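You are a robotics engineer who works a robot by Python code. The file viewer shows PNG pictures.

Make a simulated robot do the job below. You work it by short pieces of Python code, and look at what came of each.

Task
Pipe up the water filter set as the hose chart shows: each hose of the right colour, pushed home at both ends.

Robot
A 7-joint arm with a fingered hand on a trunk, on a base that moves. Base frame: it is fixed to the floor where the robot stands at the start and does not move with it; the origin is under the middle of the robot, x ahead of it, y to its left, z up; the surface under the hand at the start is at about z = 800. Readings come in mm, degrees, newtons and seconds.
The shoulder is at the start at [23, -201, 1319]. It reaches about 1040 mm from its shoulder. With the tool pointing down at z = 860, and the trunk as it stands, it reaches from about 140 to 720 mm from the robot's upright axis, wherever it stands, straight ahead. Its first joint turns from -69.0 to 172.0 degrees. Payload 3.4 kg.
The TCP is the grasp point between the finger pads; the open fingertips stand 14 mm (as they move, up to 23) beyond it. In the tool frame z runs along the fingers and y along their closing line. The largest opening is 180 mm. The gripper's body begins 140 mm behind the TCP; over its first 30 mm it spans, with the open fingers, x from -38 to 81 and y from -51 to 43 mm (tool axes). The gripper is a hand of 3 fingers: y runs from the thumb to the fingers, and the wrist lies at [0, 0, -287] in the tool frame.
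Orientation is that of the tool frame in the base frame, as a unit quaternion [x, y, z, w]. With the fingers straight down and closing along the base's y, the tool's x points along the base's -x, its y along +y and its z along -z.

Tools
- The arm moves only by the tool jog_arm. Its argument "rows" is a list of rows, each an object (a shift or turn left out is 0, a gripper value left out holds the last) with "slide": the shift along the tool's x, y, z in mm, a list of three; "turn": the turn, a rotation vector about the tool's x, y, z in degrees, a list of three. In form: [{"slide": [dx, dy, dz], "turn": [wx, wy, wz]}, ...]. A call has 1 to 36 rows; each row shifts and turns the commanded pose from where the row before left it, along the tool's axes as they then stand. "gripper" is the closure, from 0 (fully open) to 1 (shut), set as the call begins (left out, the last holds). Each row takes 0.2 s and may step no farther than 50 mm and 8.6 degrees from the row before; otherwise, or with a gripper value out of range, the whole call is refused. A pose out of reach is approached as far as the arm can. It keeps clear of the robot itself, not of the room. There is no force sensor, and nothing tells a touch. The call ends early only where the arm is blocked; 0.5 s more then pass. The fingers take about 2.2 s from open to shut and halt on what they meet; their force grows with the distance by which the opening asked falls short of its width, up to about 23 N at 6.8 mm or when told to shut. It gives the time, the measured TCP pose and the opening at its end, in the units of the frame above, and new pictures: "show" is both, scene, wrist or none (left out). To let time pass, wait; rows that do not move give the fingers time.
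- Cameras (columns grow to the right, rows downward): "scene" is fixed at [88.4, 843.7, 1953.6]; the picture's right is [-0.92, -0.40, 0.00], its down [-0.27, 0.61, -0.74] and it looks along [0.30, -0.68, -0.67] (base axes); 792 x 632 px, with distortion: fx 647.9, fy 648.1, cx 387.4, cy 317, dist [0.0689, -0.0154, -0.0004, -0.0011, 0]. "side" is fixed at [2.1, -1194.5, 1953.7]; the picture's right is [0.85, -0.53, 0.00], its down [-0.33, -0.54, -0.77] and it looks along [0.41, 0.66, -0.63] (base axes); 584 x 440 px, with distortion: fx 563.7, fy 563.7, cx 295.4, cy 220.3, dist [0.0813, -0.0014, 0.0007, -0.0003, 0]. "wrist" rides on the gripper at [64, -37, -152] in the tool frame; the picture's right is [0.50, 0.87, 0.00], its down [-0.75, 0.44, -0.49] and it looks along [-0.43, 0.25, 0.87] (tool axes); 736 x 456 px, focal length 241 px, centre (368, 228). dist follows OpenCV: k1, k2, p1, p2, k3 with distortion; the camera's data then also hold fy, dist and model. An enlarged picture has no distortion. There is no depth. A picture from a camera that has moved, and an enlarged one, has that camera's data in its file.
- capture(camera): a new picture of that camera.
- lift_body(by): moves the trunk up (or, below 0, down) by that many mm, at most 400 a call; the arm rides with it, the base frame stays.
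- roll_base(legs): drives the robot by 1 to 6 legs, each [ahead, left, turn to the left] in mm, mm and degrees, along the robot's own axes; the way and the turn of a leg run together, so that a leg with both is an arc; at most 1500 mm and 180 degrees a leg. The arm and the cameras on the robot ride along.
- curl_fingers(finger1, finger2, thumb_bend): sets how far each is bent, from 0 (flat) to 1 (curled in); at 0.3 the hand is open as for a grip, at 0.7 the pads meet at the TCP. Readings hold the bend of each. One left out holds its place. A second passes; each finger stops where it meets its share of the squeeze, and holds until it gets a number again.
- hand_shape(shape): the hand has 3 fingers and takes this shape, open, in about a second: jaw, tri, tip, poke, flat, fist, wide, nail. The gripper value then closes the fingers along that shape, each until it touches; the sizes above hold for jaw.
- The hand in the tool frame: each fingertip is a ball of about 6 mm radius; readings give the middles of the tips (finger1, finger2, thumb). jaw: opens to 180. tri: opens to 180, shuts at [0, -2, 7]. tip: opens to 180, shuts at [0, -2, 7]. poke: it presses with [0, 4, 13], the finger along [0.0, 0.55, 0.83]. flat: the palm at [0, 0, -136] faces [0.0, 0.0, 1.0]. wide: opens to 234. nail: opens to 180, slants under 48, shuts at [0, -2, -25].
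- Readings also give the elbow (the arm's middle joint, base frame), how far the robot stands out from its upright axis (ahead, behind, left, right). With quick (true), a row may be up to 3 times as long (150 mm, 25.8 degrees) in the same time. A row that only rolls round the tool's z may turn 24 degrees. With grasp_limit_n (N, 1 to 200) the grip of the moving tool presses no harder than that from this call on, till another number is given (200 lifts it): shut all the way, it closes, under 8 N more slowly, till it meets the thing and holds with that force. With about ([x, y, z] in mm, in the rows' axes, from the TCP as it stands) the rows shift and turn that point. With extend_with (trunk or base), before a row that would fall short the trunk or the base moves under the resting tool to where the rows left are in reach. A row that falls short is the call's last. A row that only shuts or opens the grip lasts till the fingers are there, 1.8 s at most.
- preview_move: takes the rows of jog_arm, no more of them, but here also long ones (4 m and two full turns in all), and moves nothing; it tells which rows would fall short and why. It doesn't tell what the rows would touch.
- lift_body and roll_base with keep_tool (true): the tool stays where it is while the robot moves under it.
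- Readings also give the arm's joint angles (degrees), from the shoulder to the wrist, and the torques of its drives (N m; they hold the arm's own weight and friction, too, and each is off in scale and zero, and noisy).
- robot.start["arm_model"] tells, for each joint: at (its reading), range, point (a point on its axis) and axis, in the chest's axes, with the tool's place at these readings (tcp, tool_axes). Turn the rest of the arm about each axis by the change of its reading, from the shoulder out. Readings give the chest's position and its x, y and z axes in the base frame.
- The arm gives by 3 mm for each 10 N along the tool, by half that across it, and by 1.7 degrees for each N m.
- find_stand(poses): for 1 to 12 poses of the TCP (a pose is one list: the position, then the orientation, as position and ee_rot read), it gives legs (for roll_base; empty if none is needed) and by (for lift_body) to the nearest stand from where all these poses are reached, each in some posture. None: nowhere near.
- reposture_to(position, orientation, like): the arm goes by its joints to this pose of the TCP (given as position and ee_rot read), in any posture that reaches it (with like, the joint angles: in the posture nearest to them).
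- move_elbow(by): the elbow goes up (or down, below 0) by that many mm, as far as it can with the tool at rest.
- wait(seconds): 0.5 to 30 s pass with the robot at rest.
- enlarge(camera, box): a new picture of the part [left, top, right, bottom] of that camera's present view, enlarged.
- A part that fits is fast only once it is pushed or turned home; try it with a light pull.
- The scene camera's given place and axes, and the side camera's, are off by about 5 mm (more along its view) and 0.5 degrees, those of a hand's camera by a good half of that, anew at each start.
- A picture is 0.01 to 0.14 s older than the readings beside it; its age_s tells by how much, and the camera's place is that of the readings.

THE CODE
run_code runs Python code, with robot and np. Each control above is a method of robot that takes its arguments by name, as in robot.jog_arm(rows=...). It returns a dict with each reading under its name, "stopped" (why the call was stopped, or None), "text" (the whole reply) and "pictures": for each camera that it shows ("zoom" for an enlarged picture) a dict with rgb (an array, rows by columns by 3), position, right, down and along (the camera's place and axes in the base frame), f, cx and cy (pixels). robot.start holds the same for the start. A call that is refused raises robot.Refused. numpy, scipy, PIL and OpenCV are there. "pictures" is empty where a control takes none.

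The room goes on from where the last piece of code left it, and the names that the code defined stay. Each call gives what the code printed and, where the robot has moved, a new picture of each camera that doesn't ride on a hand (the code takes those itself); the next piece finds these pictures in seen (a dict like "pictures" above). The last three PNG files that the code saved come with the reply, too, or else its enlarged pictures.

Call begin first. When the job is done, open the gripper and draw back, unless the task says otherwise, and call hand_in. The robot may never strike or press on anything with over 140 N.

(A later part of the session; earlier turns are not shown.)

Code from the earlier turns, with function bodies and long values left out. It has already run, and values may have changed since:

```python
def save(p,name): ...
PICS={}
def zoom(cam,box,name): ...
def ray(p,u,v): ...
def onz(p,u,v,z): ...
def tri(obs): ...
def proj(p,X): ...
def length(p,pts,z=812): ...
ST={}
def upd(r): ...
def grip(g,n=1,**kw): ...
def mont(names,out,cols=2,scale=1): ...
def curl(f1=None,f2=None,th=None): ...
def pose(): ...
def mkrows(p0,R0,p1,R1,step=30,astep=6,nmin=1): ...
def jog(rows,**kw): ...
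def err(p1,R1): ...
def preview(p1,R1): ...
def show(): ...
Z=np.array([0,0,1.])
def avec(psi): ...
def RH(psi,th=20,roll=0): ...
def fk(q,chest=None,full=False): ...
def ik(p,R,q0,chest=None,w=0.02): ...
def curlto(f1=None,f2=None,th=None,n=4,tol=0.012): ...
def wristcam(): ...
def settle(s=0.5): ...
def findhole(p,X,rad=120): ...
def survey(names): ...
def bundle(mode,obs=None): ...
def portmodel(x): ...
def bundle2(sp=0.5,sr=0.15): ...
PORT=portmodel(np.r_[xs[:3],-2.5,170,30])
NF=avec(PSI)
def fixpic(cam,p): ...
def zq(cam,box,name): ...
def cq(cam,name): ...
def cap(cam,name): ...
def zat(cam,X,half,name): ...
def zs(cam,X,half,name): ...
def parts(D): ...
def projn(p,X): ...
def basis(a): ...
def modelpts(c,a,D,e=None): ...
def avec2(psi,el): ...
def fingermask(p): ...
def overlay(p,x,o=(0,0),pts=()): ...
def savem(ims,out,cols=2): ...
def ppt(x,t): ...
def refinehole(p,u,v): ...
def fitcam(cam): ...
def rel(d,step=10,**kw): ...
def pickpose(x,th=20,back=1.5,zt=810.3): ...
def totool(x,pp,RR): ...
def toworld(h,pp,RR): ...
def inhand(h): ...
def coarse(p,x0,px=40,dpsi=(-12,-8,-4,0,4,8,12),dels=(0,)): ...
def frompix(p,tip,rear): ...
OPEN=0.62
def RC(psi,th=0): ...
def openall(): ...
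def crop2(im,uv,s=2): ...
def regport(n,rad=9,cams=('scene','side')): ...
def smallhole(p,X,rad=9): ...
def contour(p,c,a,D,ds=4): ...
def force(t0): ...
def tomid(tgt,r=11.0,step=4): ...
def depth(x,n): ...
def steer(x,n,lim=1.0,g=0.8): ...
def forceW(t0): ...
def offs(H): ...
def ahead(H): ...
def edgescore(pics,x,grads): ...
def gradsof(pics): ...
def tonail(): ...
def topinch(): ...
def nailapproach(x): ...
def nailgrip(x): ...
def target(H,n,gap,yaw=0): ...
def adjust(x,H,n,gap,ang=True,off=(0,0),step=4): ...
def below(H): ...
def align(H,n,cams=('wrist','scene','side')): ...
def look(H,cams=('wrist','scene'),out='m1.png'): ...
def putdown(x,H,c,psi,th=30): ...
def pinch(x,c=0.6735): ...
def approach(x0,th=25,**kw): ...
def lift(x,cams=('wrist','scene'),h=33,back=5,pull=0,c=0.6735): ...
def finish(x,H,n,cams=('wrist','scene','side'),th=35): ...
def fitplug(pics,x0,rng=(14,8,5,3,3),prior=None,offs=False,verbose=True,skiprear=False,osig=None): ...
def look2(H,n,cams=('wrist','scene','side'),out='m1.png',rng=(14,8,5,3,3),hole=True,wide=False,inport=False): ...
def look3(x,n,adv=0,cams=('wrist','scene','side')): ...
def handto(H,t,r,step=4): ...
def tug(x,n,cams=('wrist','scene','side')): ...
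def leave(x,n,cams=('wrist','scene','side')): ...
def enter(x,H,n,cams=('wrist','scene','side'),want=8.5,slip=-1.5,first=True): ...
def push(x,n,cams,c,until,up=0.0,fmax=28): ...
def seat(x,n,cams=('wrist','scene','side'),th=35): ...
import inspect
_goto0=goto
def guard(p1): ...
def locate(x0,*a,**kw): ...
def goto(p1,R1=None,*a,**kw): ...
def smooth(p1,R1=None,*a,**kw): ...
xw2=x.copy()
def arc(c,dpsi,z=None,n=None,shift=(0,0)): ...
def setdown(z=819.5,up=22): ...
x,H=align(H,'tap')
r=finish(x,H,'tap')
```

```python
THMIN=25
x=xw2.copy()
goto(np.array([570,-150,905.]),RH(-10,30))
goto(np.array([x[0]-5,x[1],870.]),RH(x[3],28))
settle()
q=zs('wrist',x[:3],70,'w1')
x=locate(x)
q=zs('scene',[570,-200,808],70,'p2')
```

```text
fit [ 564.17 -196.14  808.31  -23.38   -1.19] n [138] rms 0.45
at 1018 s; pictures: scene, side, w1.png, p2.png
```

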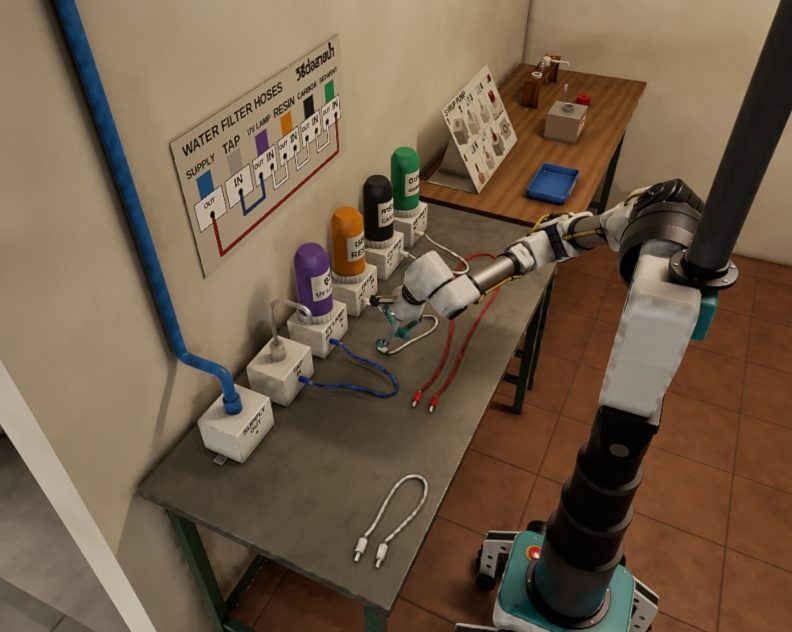

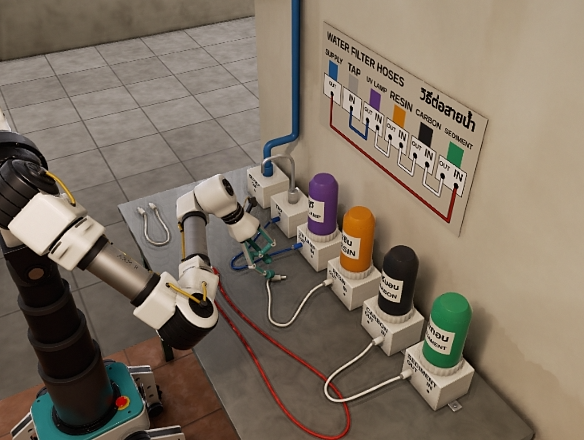

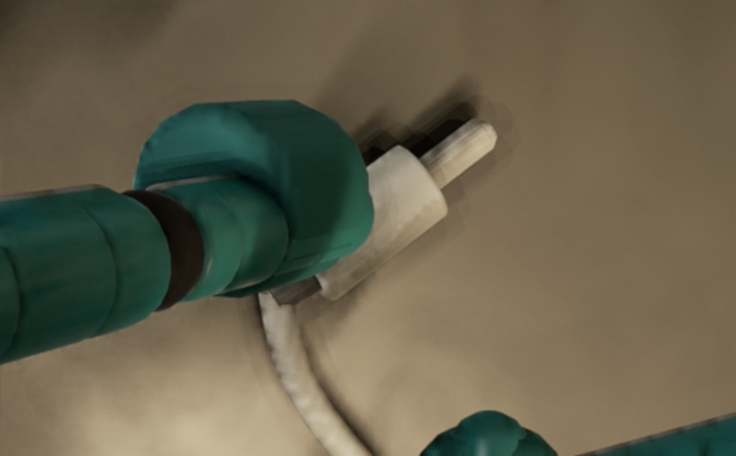

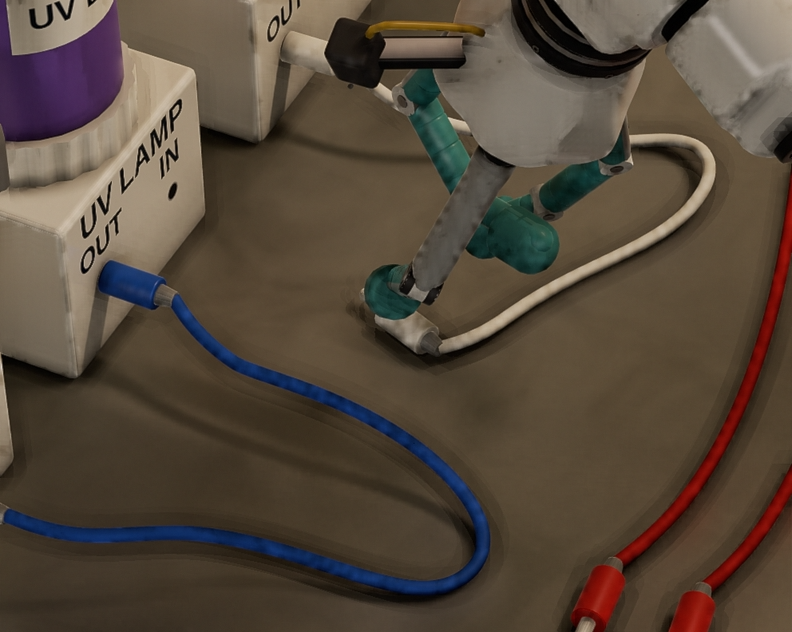

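```python
x=approach(x,th=28,back=4,hover=32)
x,H=lift(x,back=4,c=0.6745)
print(lift.ok)
if lift.ok:
    x,H=align(H,'uvi')
```

```text
fit [ 562.68 -196.91  808.3   -23.64   -1.87] n [159] rms 0.38
fit [ 563.99 -196.06  808.3   -23.55   -1.7 ] n [189] rms 0.43
to go [  0.13   0.96 -14.76] yaw err [-0.47  0.09 -0.05]
closed -3.5 [564.1, -196.1, 820.5] [[-11.2, 7.3, 8.3], [-0.4, -12.5, 7.7]] [-0.1 -0.2  0.1]
  down 2 [563.7, -196.8, 816.8] [ 0.1 -0.1 -4.3] [[-12.8, 8.4, 6.7], [-0.1, -14.0, 7.7]]
at [ 567.69 -195.57  815.29] | yaw -1.2 pitch 0.9 | hand f-0.3 s-2.2 z8.4 y-22 t25 | ax0.0 sc19 n139
below -0.2 ahead 5.0 [[-7.5, 10.0, 7.3], [-0.3, -12.2, 5.6]]
at [ 566.9  -197.07  841.13] | yaw -7.7 pitch 3.5 | hand f-0.2 s0.3 z8.8 y-15 t24 | ax0.0 sc17 n139
below 1.6 ahead 5.0 [[-8.5, 11.6, 5.6], [-0.3, -11.1, 5.1]]
True
in -14.5 right 1.6 up -1.0 | yaw -0.4 pitch 0.8 | hand f-0.2 s0.2 z8.6 y-14 t24 | ax0.0 sc22 n144 hole
in -6.9 right -0.2 up -0.1 | yaw -0.1 pitch 0.2 | hand f-0.2 s0.2 z8.7 y-14 t24 | ax0.0 sc21 n140 hole
below 1.5 ahead 4.9
at 1033 s; pictures: scene, side, m2.png, m1.png
```

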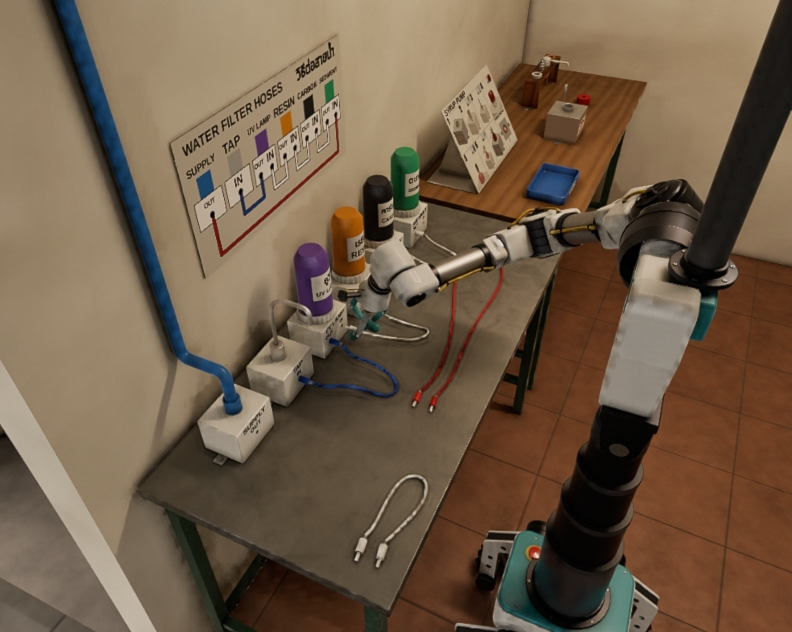

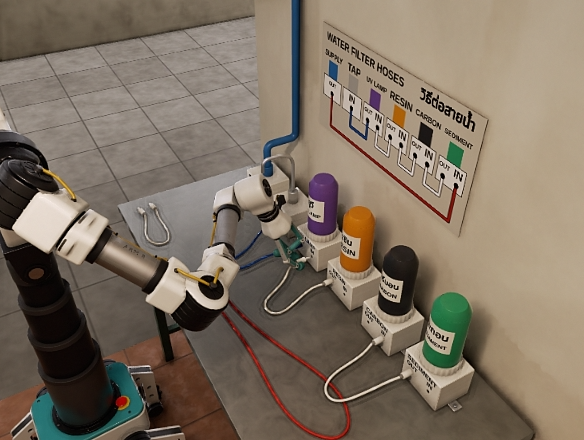

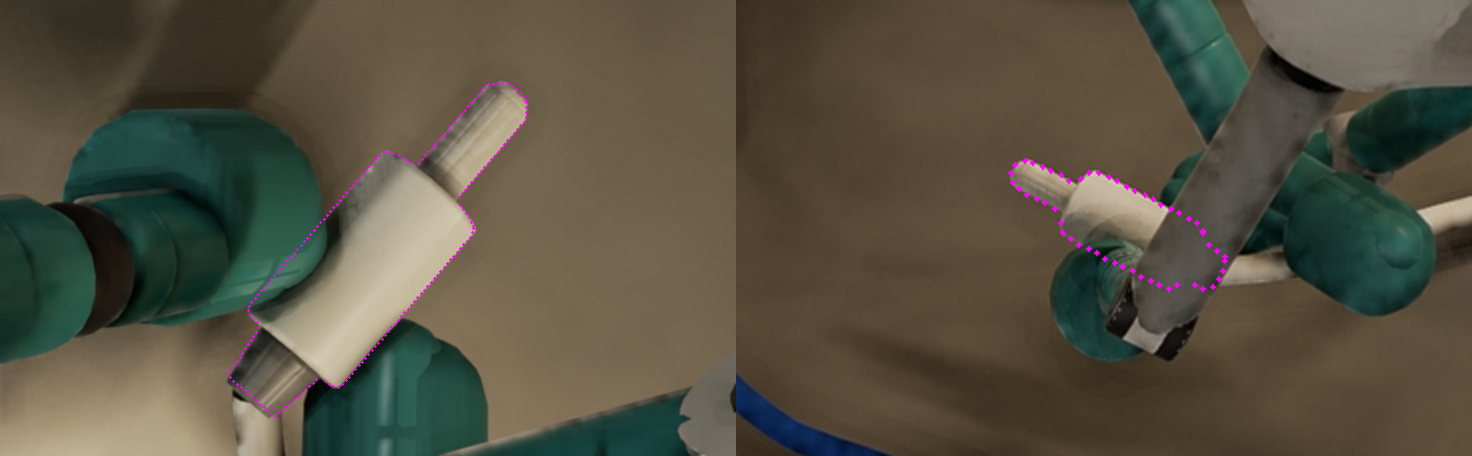

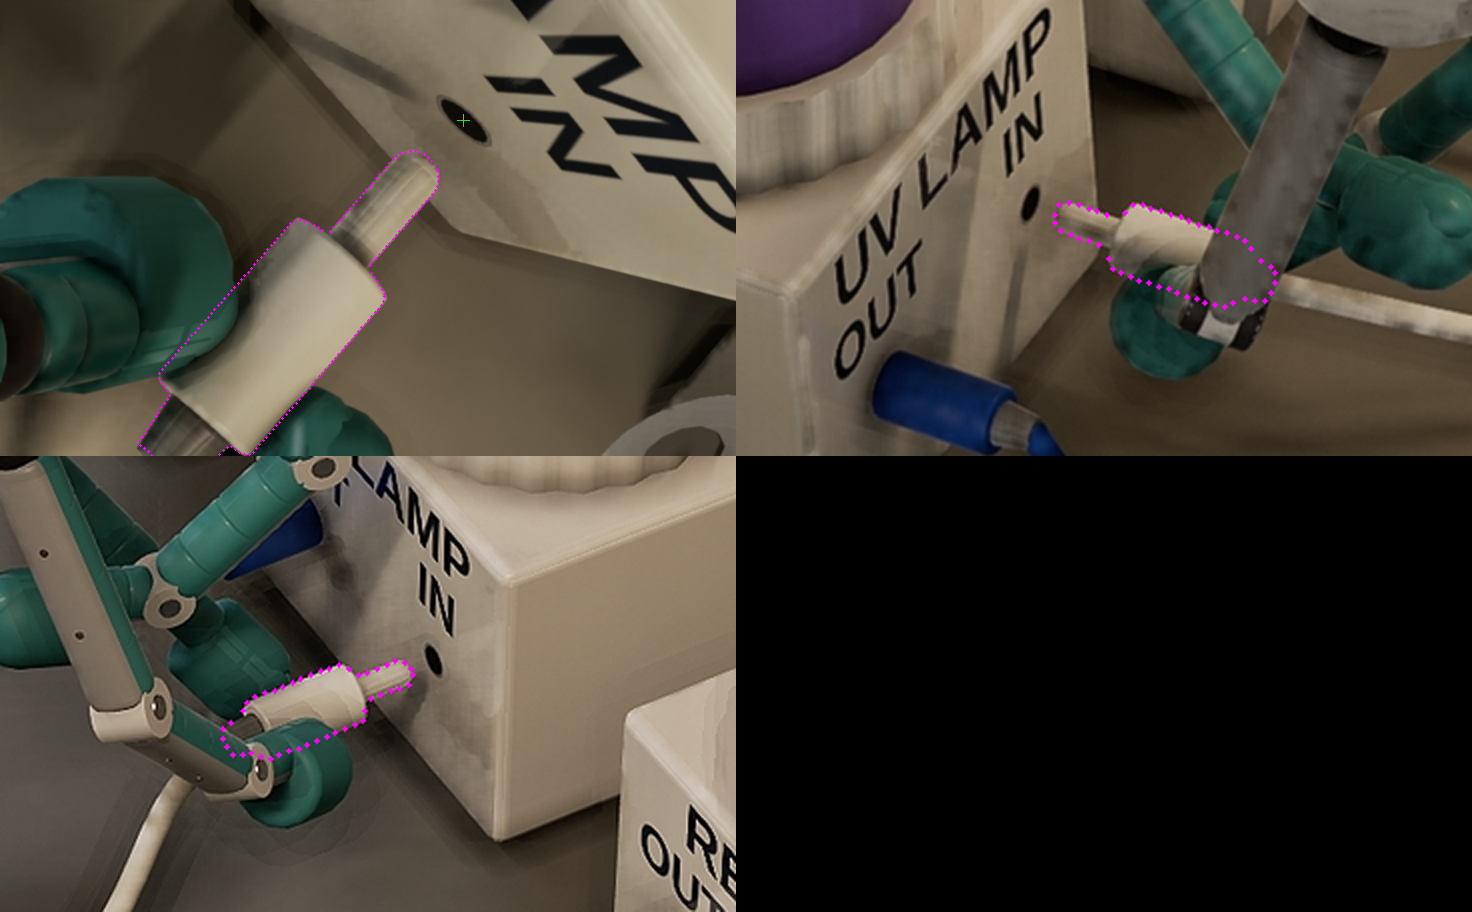

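```python
p,R=pose()
c=p+R@np.array([64,-37,-152.]); print('cam',c,'before face',-(c-PORT['uvi'])@NF)
q=zs('side',[660,-170,950],70,'p3')
q=zs('scene',[660,-170,950],70,'p2')
```

```text
cam [ 629.75 -131.69 1001.12] before face 53.641830219474215
at 1033 s; pictures: p3.png, p2.png
```

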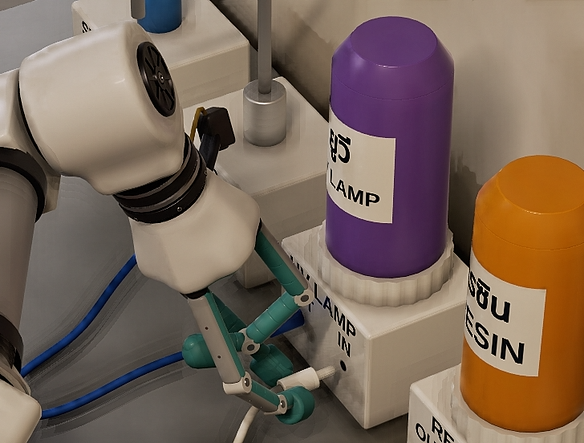

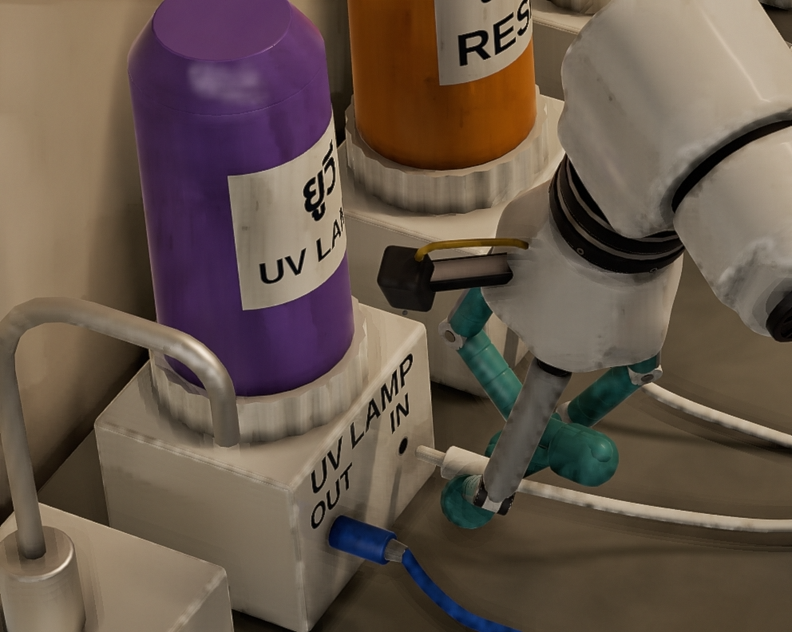

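```python
r=finish(x,H,'uvi'); print(r)
```

```text
in 2.2 right 0.3 up -0.1 | yaw -0.1 pitch 0.2 | hand f-0.2 s0.3 z8.9 y-14 t24 | ax0.0 sc20 n122
  F [ 0.3 -0.1  0.2] below 1.7 ahead 5.0
in 3.7 right 0.1 up 0.0 | yaw -0.7 pitch 1.0 | hand f-0.4 s0.3 z8.5 y-14 t23 | ax0.0 sc19 n117
  F [ 1.3 -0.  -0.2] below 1.5 ahead 4.6
in 4.8 right 0.1 up 0.2 | yaw -1.2 pitch 0.5 | hand f-1.3 s0.4 z8.6 y-13 t24 | ax0.0 sc19 n110
  F [3.6 0.3 0.1] below 1.2 ahead 3.4
in 5.6 right 0.0 up 0.3 | yaw -0.7 pitch 2.9 | hand f-2.3 s0.6 z8.8 y-13 t21 | ax0.0 sc18 n111
  F [ 5.3  0.5 -0.6] below 2.0 ahead 2.9
in 6.3 right -0.1 up 0.5 | yaw -0.4 pitch 4.3 | hand f-5.1 s1.1 z9.0 y-14 t20 | ax0.0 sc18 n107
  F [ 7.2  0.7 -1.5] below 2.5 ahead 0.7
in 7.9 right -0.1 up 0.7 | yaw 0.7 pitch 1.5 | hand f-6.6 s1.5 z8.9 y-15 t22 | ax0.0 sc19 n93
  F [ 5.1  1.1 -0.7] below 3.0 ahead -0.7
in 9.6 right -0.1 up 0.6 | yaw 0.1 pitch 0.8 | hand f-6.8 s1.4 z8.5 y-14 t23 | ax0.0 sc16 n80
  F [ 4.9  0.6 -0.2] below 2.7 ahead -0.9
-- seat
in 9.6 right 0.0 up 0.0 | yaw -0.4 pitch -0.7 | hand f-8.3 s1.4 z7.0 y-14 t25 | ax0.0 sc20 n135
in 9.6 right -0.0 up -0.0 | yaw -0.2 pitch -0.6 | hand f11.4 s0.8 z20.1 y0 t36 | ax0.0 sc22 n129
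in 9.8 right -0.0 up -0.1 | yaw 0.1 pitch -0.9 | hand f10.9 s0.3 z20.2 y0 t36 | ax0.0 sc16 n118
   below 0.8 ahead 19.7 [[-8.1, 5.3, 8.4], [-0.2, -8.9, 7.4]]
in 10.0 right 0.2 up -0.3 | yaw -0.5 pitch -0.1 | hand f10.6 s-0.0 z19.0 y1 t35 | ax0.0 sc15 n116
  F [ 4.6 -0.4 -1.4] below 0.3 ahead 18.8 [[-8.1, 5.3, 8.4], [-0.2, -8.9, 7.4]]
in 10.7 right 0.4 up -0.3 | yaw -1.2 pitch 1.3 | hand f10.3 s0.0 z18.3 y2 t34 | ax0.0 sc15 n114
  F [ 6.8 -0.4 -2.1] below 0.4 ahead 18.1 [[-8.1, 5.3, 8.4], [-0.2, -8.9, 7.4]]
in 11.0 right 0.2 up 0.1 | yaw -1.6 pitch 1.4 | hand f7.6 s0.9 z18.3 y2 t34 | ax0.0 sc15 n106
  F [ 5.8  0.2 -0.6] below 1.5 ahead 16.6 [[-10.4, 5.4, 7.7], [-0.2, -8.6, 8.0]]
in 11.6 right 0.2 up 0.2 | yaw -1.9 pitch 0.8 | hand f6.2 s-0.8 z17.1 y2 t34 | ax-0.5 sc15 n104
  F [ 7.1 -1.8 -1.6] below 2.0 ahead 17.1 [[-10.2, 2.6, 5.5], [0.1, -11.9, 6.0]]
in 12.2 right 0.1 up 0.3 | yaw -1.4 pitch 1.4 | hand f6.7 s0.3 z17.3 y2 t33 | ax0.0 sc15 n103
  F [11.6 -0.2 -1.6] below 2.8 ahead 16.1 [[-9.0, 5.0, 5.2], [-0.5, -9.5, 6.9]]
in 16.4 right -0.1 up 0.2 | yaw 1.1 pitch 1.4 | hand f8.4 s1.0 z17.3 y-1 t34 | ax1.0 sc12 n101
  F [12.8  0.3 -2.1] below 1.8 ahead 15.5 [[-8.3, 7.7, 7.3], [0.3, -8.0, 7.3]]
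  last F [11.2 -2.1 -2.7]
in 16.6 right 0.3 up -0.5 | yaw 0.5 pitch 0.2 | hand f7.6 s-1.0 z17.8 y-0 t35 | ax0.0 sc18 n126
-- leave
in 16.6 right 0.2 up -0.5 | yaw 0.4 pitch 0.0 | hand f7.6 s-1.0 z17.7 y-0 t35 | ax0.0 sc17 n120
in 16.5 right -0.2 up 0.4 | yaw 0.6 pitch 0.8 | hand f-1.1 s0.5 z10.7 y-1 t35 | ax0.0 sc14 n84
  pull [-4.1  0.3  0.8]
in 16.3 right 0.0 up -0.3 | yaw -0.3 pitch -1.6 | hand f8.2 s1.4 z85.5 y0 t37 | ax0.0 sc15 n125
DONE
(array([ 667.65, -203.57,  840.53,   -2.82,   -1.62]), (array([-6.57, -2.19,  8.49]), array([0.89, 0.25, 0.39])), True)
at 1061 s; pictures: scene, side, m2.png, m1.png
```

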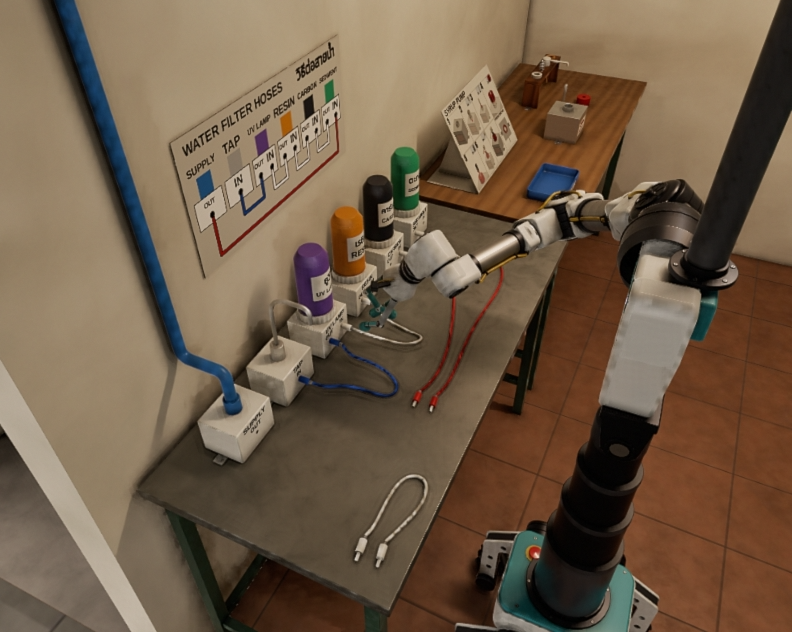

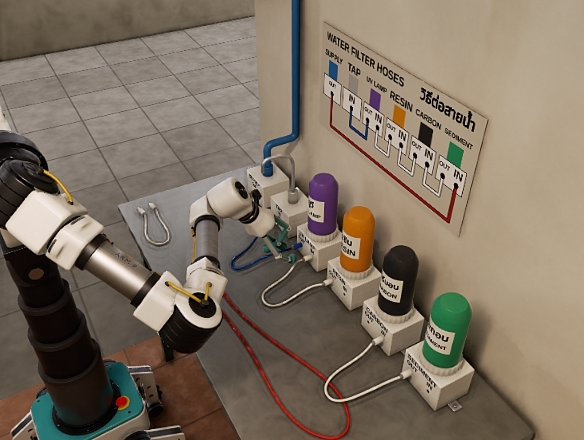

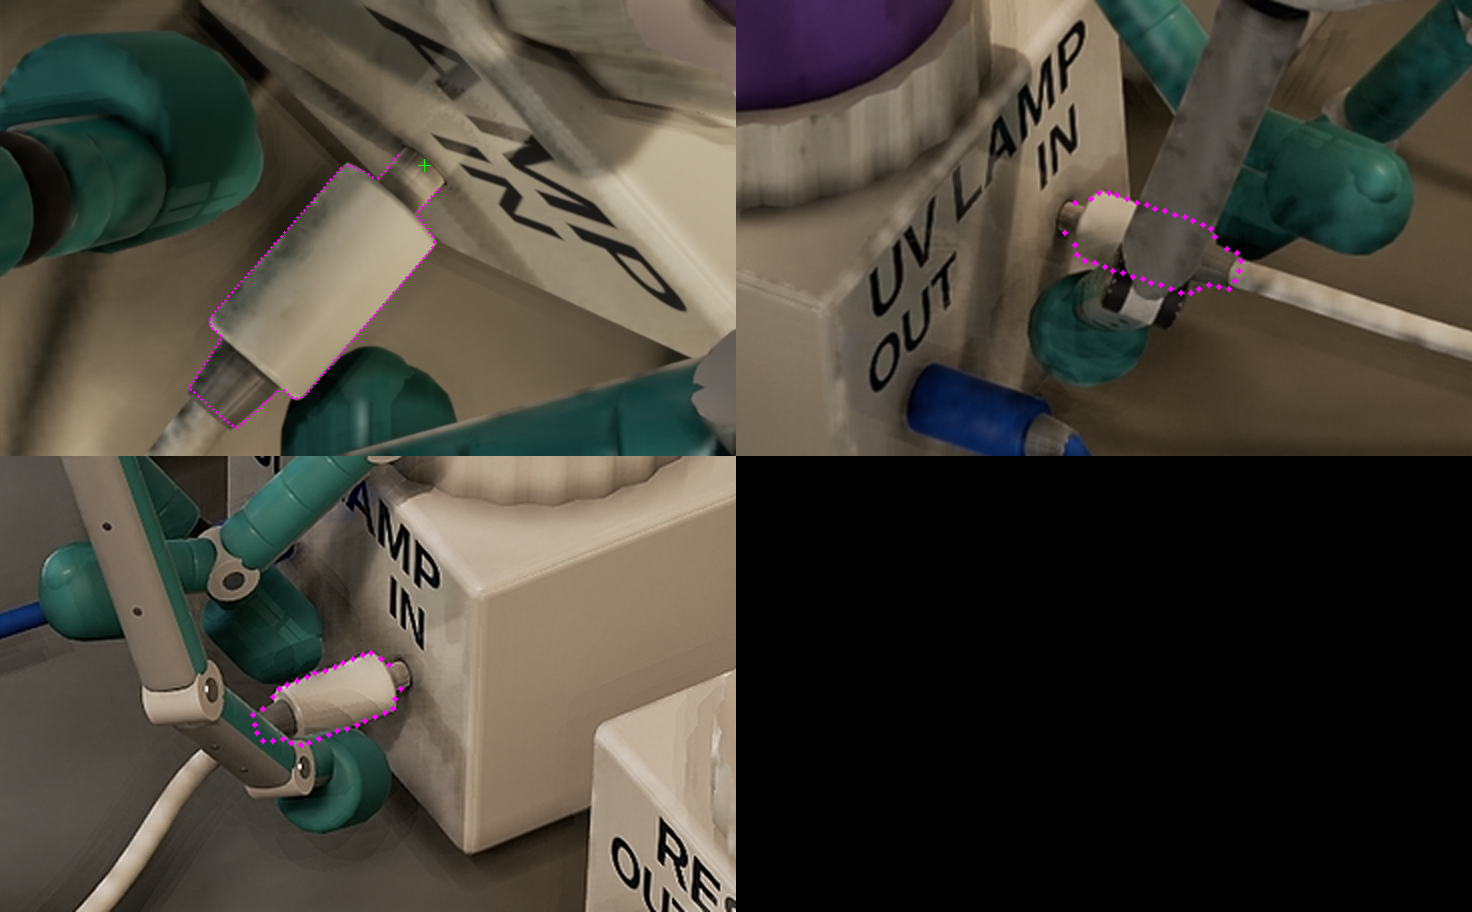

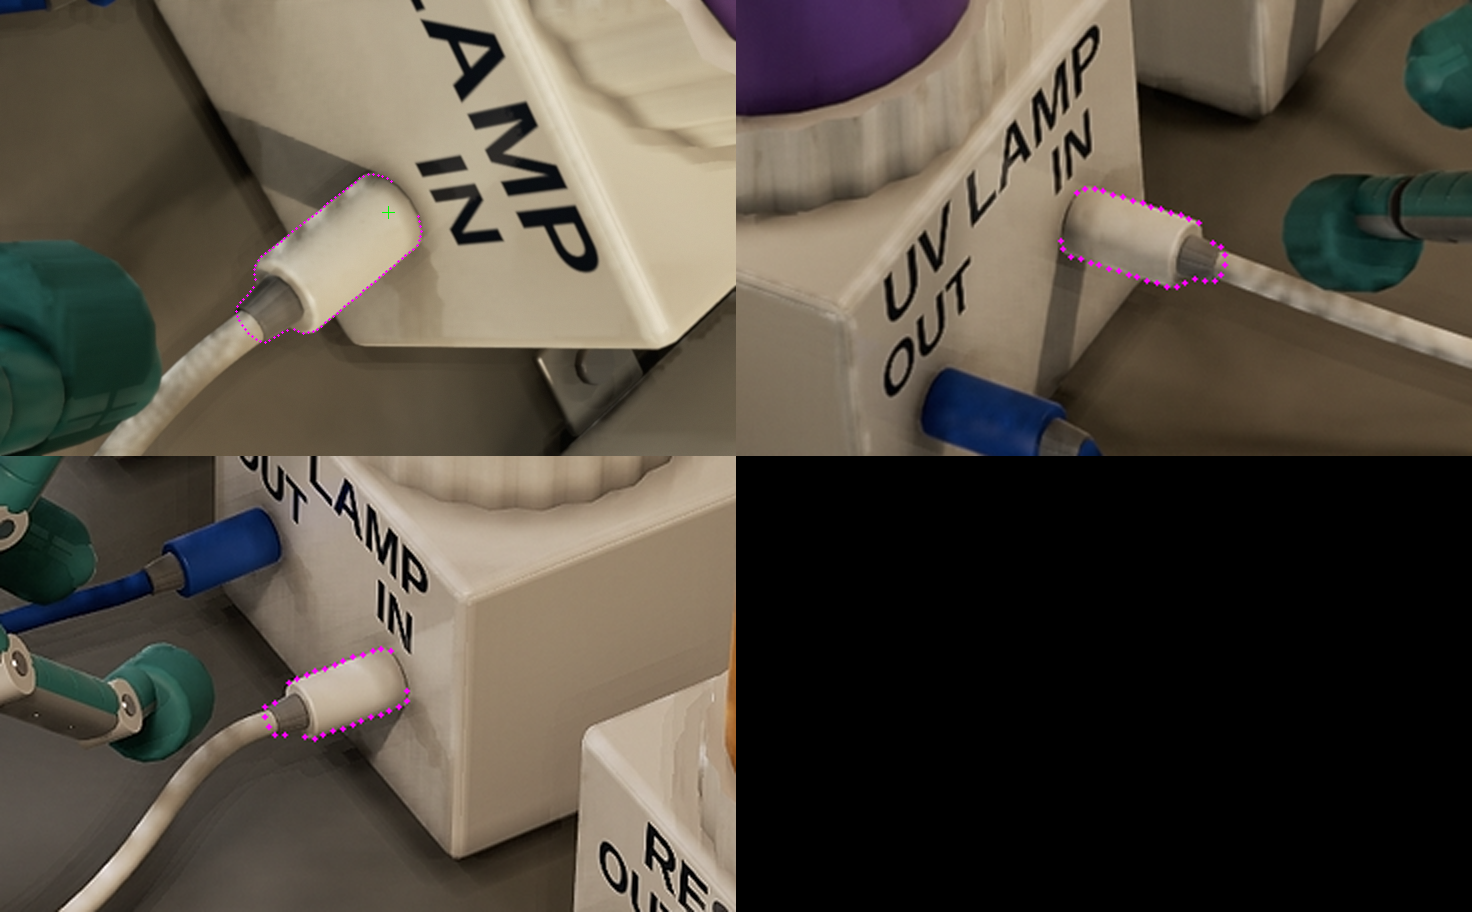

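```python
goto(np.array([520,-120,930.]),RH(20,20))
q=zs('scene',[380,215,808],90,'p2')
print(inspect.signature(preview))
for ps in (0,180):
    print(ps, preview(np.array([385,130,860.]),RH(ps if ps==0 else 170,5))['text'][:400])
```

```text
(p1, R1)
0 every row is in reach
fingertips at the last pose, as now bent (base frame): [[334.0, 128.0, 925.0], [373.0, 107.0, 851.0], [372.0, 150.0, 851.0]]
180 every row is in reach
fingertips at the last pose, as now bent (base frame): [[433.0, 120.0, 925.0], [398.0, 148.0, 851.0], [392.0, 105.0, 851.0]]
at 1064 s; pictures: scene, side, p2.png
```

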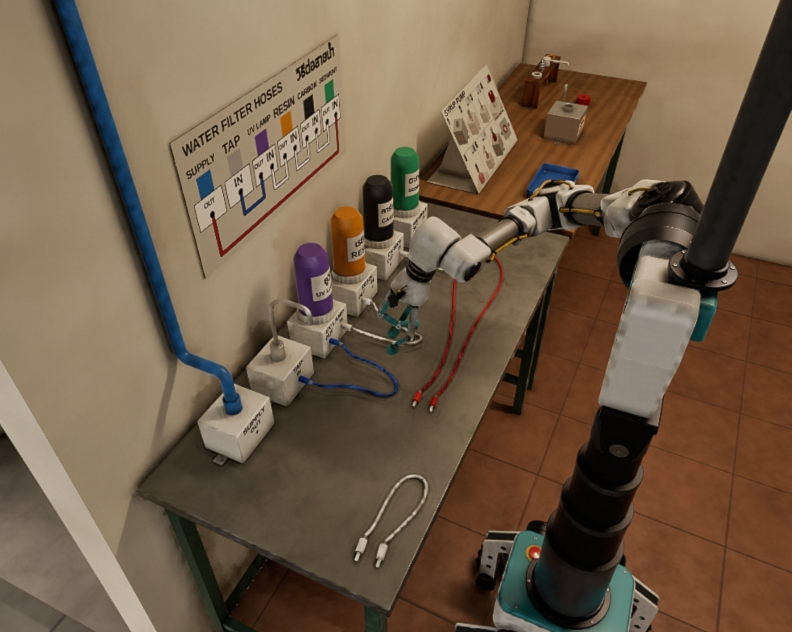

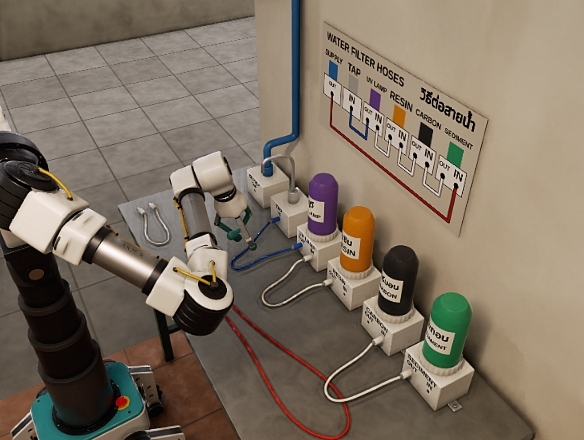

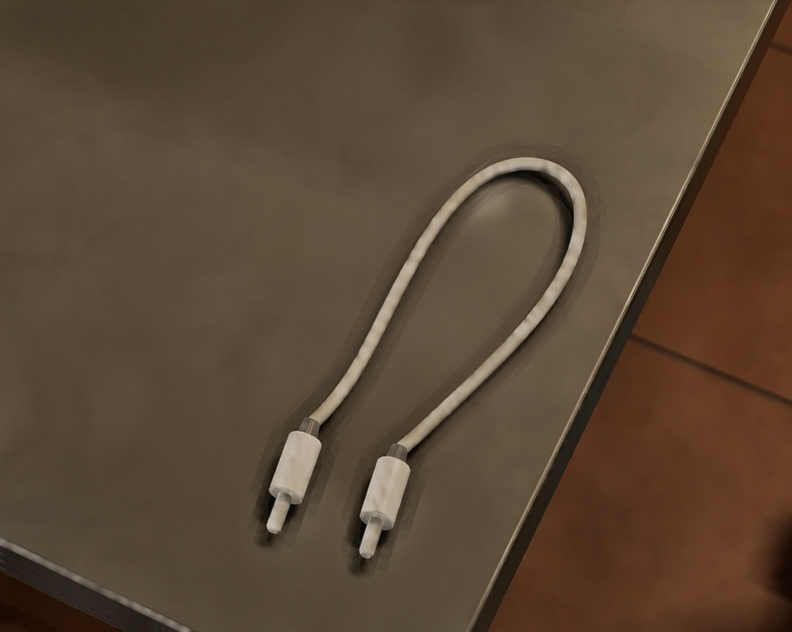

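```python
P=PICS['p2']
pts=[(315,420),(380,325),(430,230),(480,178),(520,163),(550,168),(575,190),(580,225),(555,290),(490,370),(403,447)]
print([np.round(onz(P,*q,804.5)[:2]).tolist() for q in pts])
A=onz(P,553,170,804.5); print(A)
def mid():
    p,R=pose(); t=ST['fingertips']; return p+R@(np.array(t[1])+np.array(t[2]))/2
MC=np.array([-3.0,-2.0,7.3])   # pinch point on a bare hose, tool frame
Rk=RH(170,3)
goto(np.array([440,20,930.]),RH(90,8))
goto(np.r_[A[:2],850]-Rk@MC,Rk)
settle()
print(ST['joint angles'],mid())
q=zs('wrist',A,70,'w1')
```

```text
[[393.0, 272.0], [386.0, 219.0], [385.0, 165.0], [374.0, 130.0], [360.0, 115.0], [346.0, 112.0], [331.0, 119.0], [322.0, 135.0], [320.0, 172.0], [332.0, 220.0], [353.0, 269.0]]
[344.32 112.63 804.5 ]
[66.1, 12.8, -97.4, 118.8, 65.4, -89.1, -2.6] [353.75 112.2  850.37]
at 1072 s; pictures: scene, side, w1.png
```

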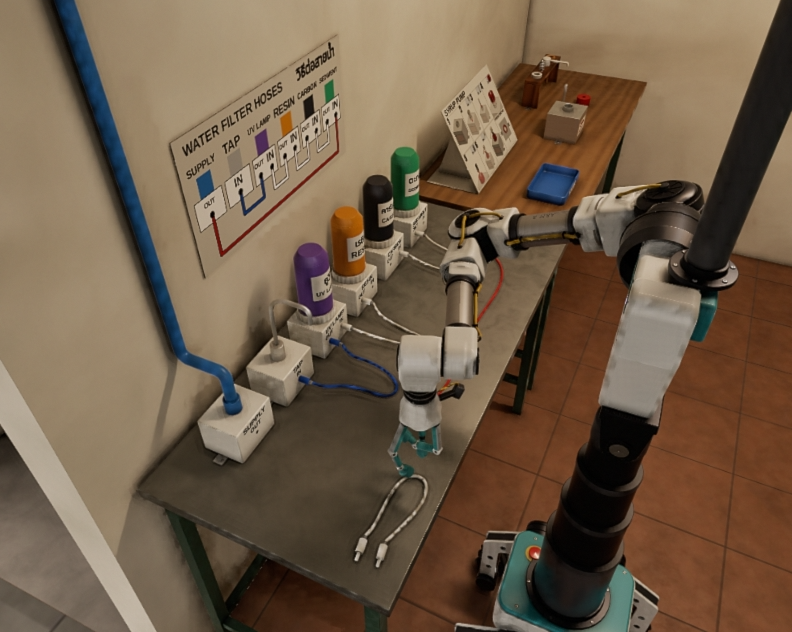

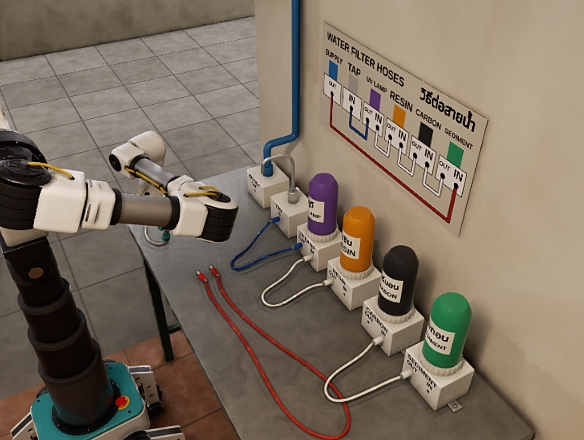

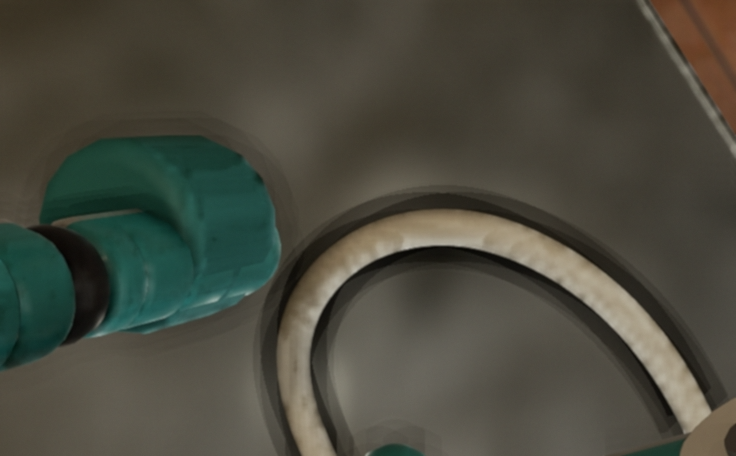

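```python
P=PICS['w1']
print([np.round(onz(P,*q,804.5)[:2]).tolist() for q in [(297,350),(340,262),(380,240),(440,226),(550,250),(640,330)]])
A2=onz(P,370,245,804.5); print(A2)
assert np.linalg.norm(A2-A)<10
_goto0(np.r_[A2[:2],820]-Rk@MC,Rk,step=10)
_goto0(np.r_[A2[:2],807.3]-Rk@MC,Rk,step=4)
print(mid())
curl(1.0,0.70,0.70)
print(ST['fingertips'],ST['bend'],mid())
rel(Z*12,step=3); settle()
print(ST['fingertips'],mid())
q=zs('wrist',mid(),50,'w1')
q=zs('scene',mid(),40,'p2')
```

```text
[[368.0, 122.0], [352.0, 115.0], [344.0, 116.0], [335.0, 121.0], [323.0, 137.0], [320.0, 159.0]]
[345.71 115.6  804.5 ]
[352.07 114.55 807.25]
[[-37.1, -22.2, -69.9], [-11.4, 7.3, 9.2], [-0.1, -5.5, 5.9]] [1.0, 0.67, 0.71] [346.82 119.79 808.84]
[[-37.1, -22.2, -69.9], [-10.6, 6.1, 10.1], [-0.2, -5.5, 7.1]] [345.92 118.4  817.77]
at 1080 s; pictures: scene, side, w1.png, p2.png
```

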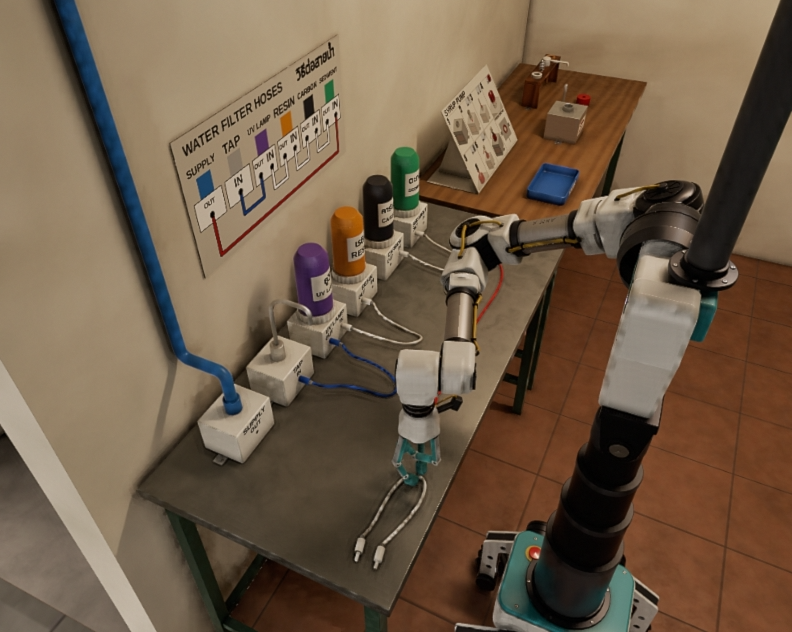

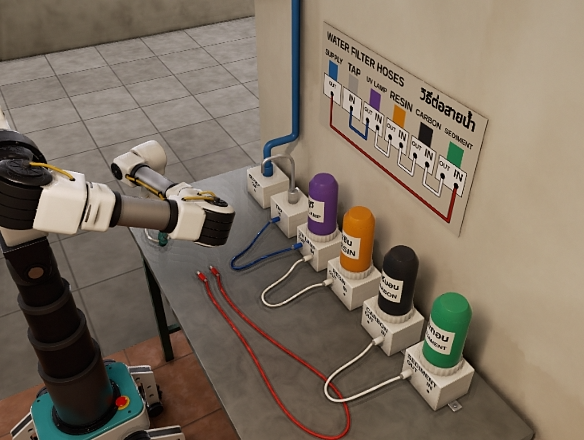

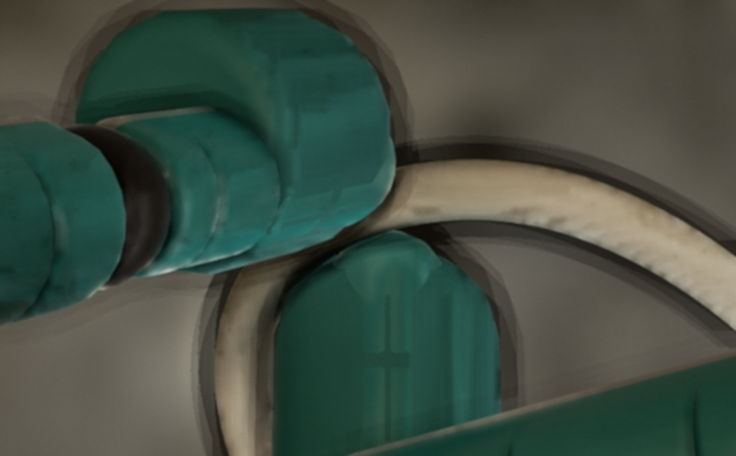

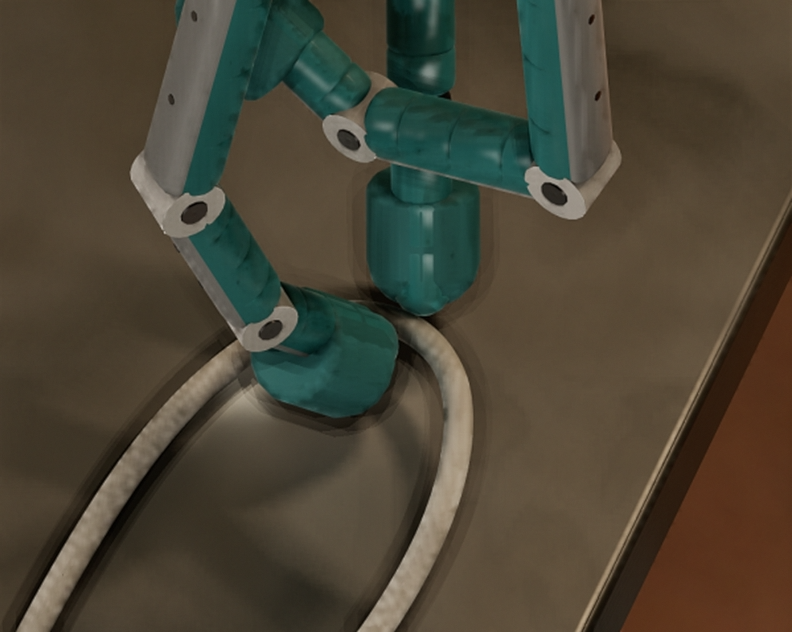

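```python
m0=mid()
rel(Z*15,step=3); settle()
print(ST['fingertips'],mid())
q=zs('wrist',mid(),50,'w1')
q=zs('scene',m0,40,'p2')
```

```text
[[-37.1, -22.2, -69.9], [-10.6, 6.1, 10.1], [-0.2, -5.5, 7.1]] [346.02 120.1  832.47]
at 1082 s; pictures: scene, side, w1.png, p2.png
```

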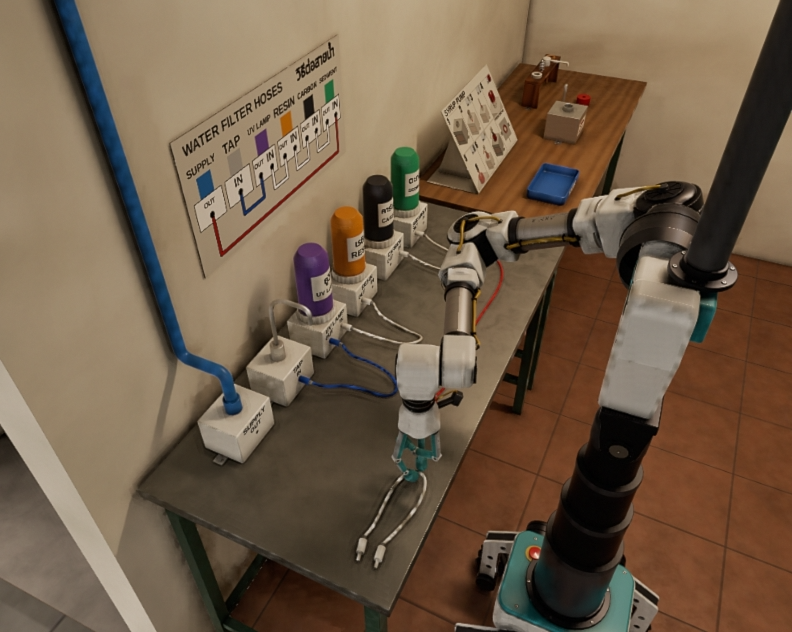

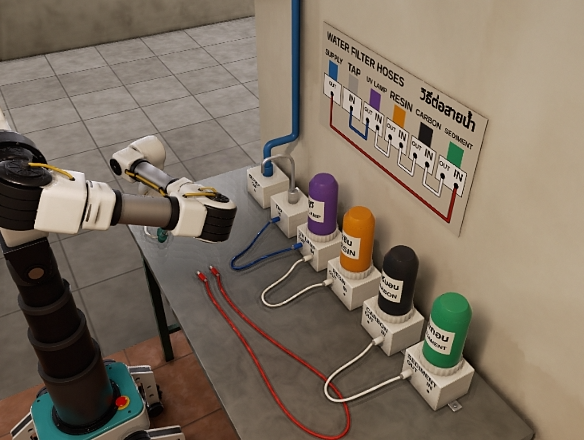

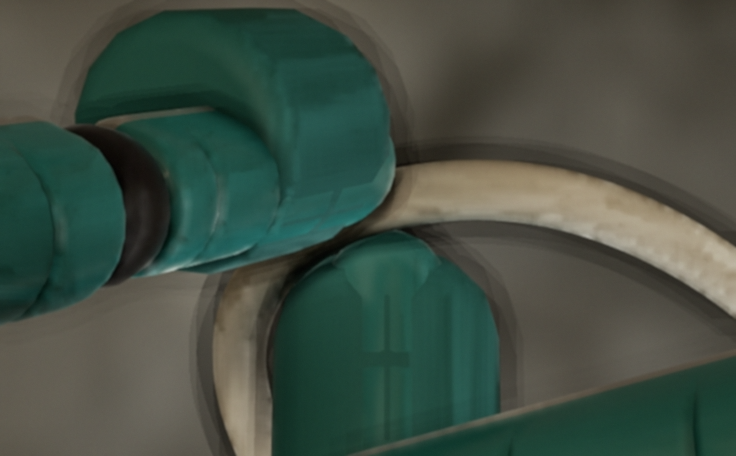

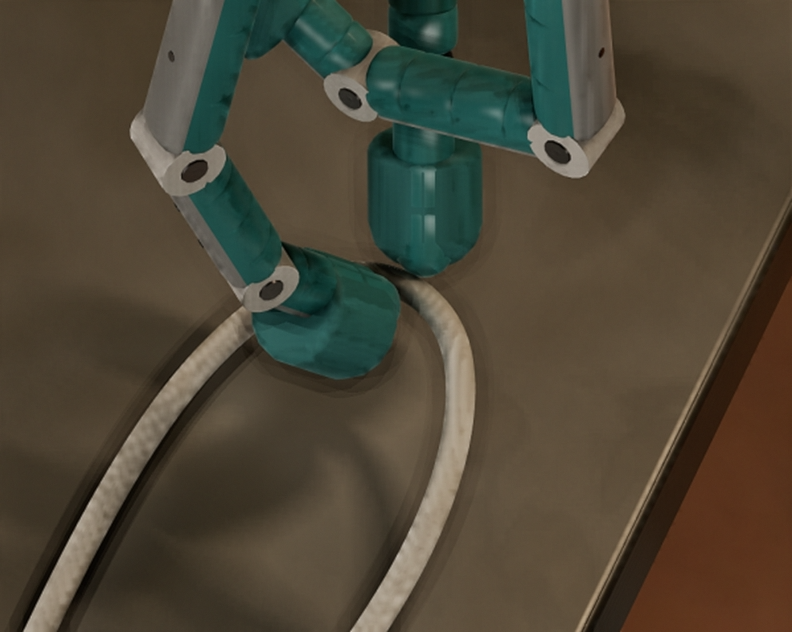

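```python
def mgo(m,R,**kw):
    t=ST['fingertips']; mc=(np.array(t[1])+np.array(t[2]))/2
    smooth(np.array(m,float)-R@mc,R,**kw)
mgo([430,60,850],RH(185,3),vmax=12)
mgo([460,30,900],RH(185,3),vmax=10)
settle()
print(ST['fingertips'],mid())
q=zs('wrist',mid(),50,'w1')
q=zs('scene',[440,80,840],90,'p2')
```

```text
[[-37.1, -22.2, -69.9], [-10.6, 6.1, 10.1], [0.1, -6.3, 7.1]] [458.99  28.97 900.06]
at 1088 s; pictures: scene, side, w1.png, p2.png
```

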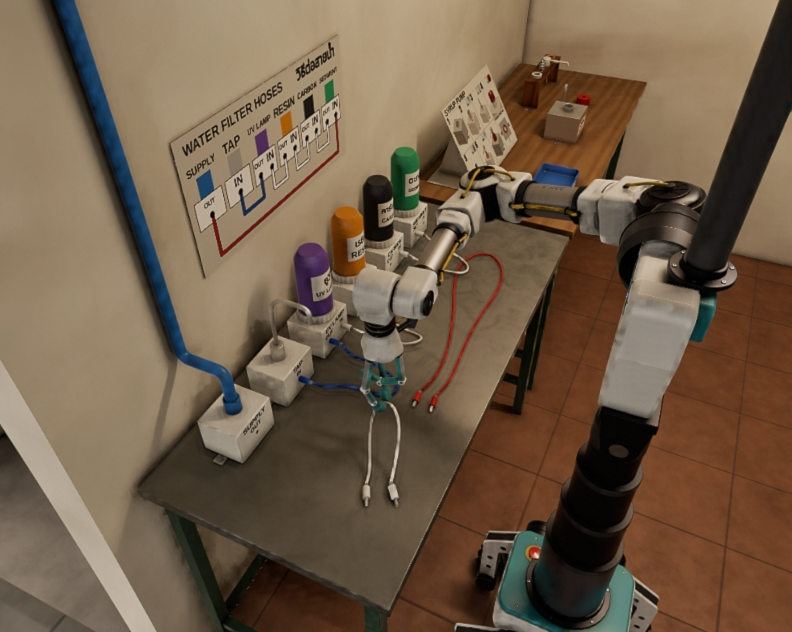

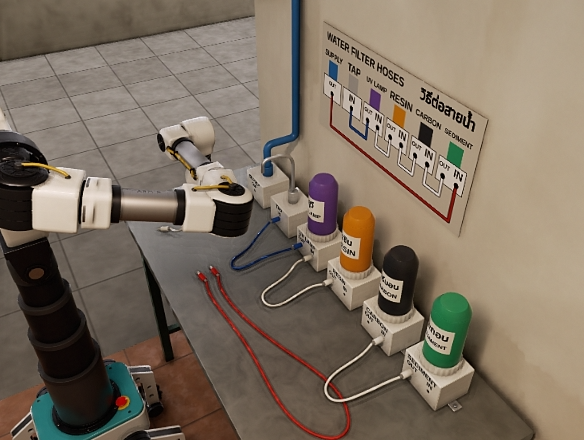

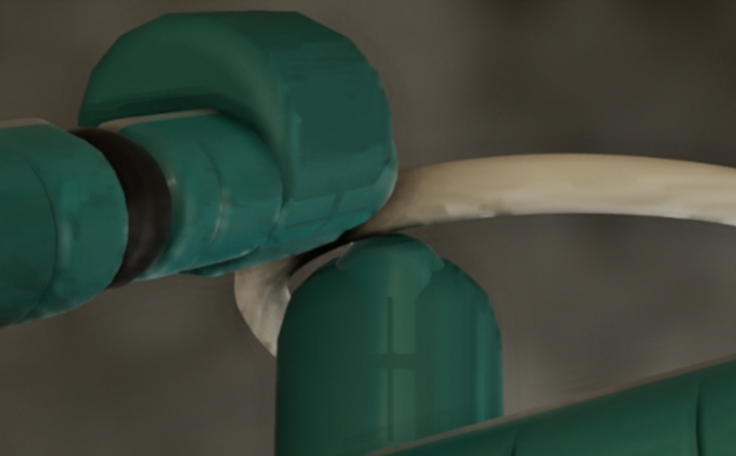

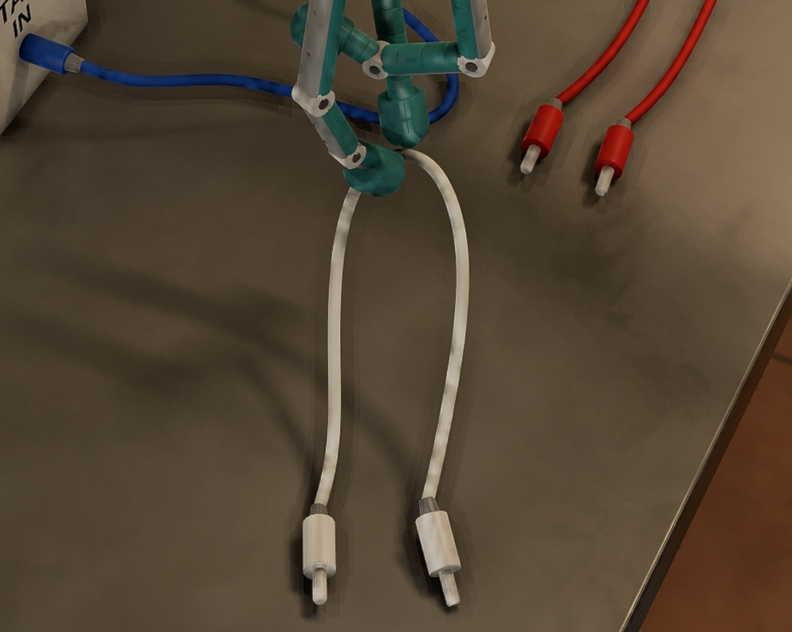

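```python
mgo([455,55,970],RH(185,3),vmax=8)
mgo([450,70,1015],RH(185,3),vmax=6)
settle()
print(ST['fingertips'],mid())
q=zs('wrist',mid(),50,'w1')
q=zs('scene',[450,80,900],100,'p2')
```

```text
[[-37.1, -22.2, -69.9], [-9.1, 6.2, 10.2], [0.5, -6.0, 7.3]] [ 449.53   69.5  1016.88]
at 1095 s; pictures: scene, side, w1.png, p2.png
```

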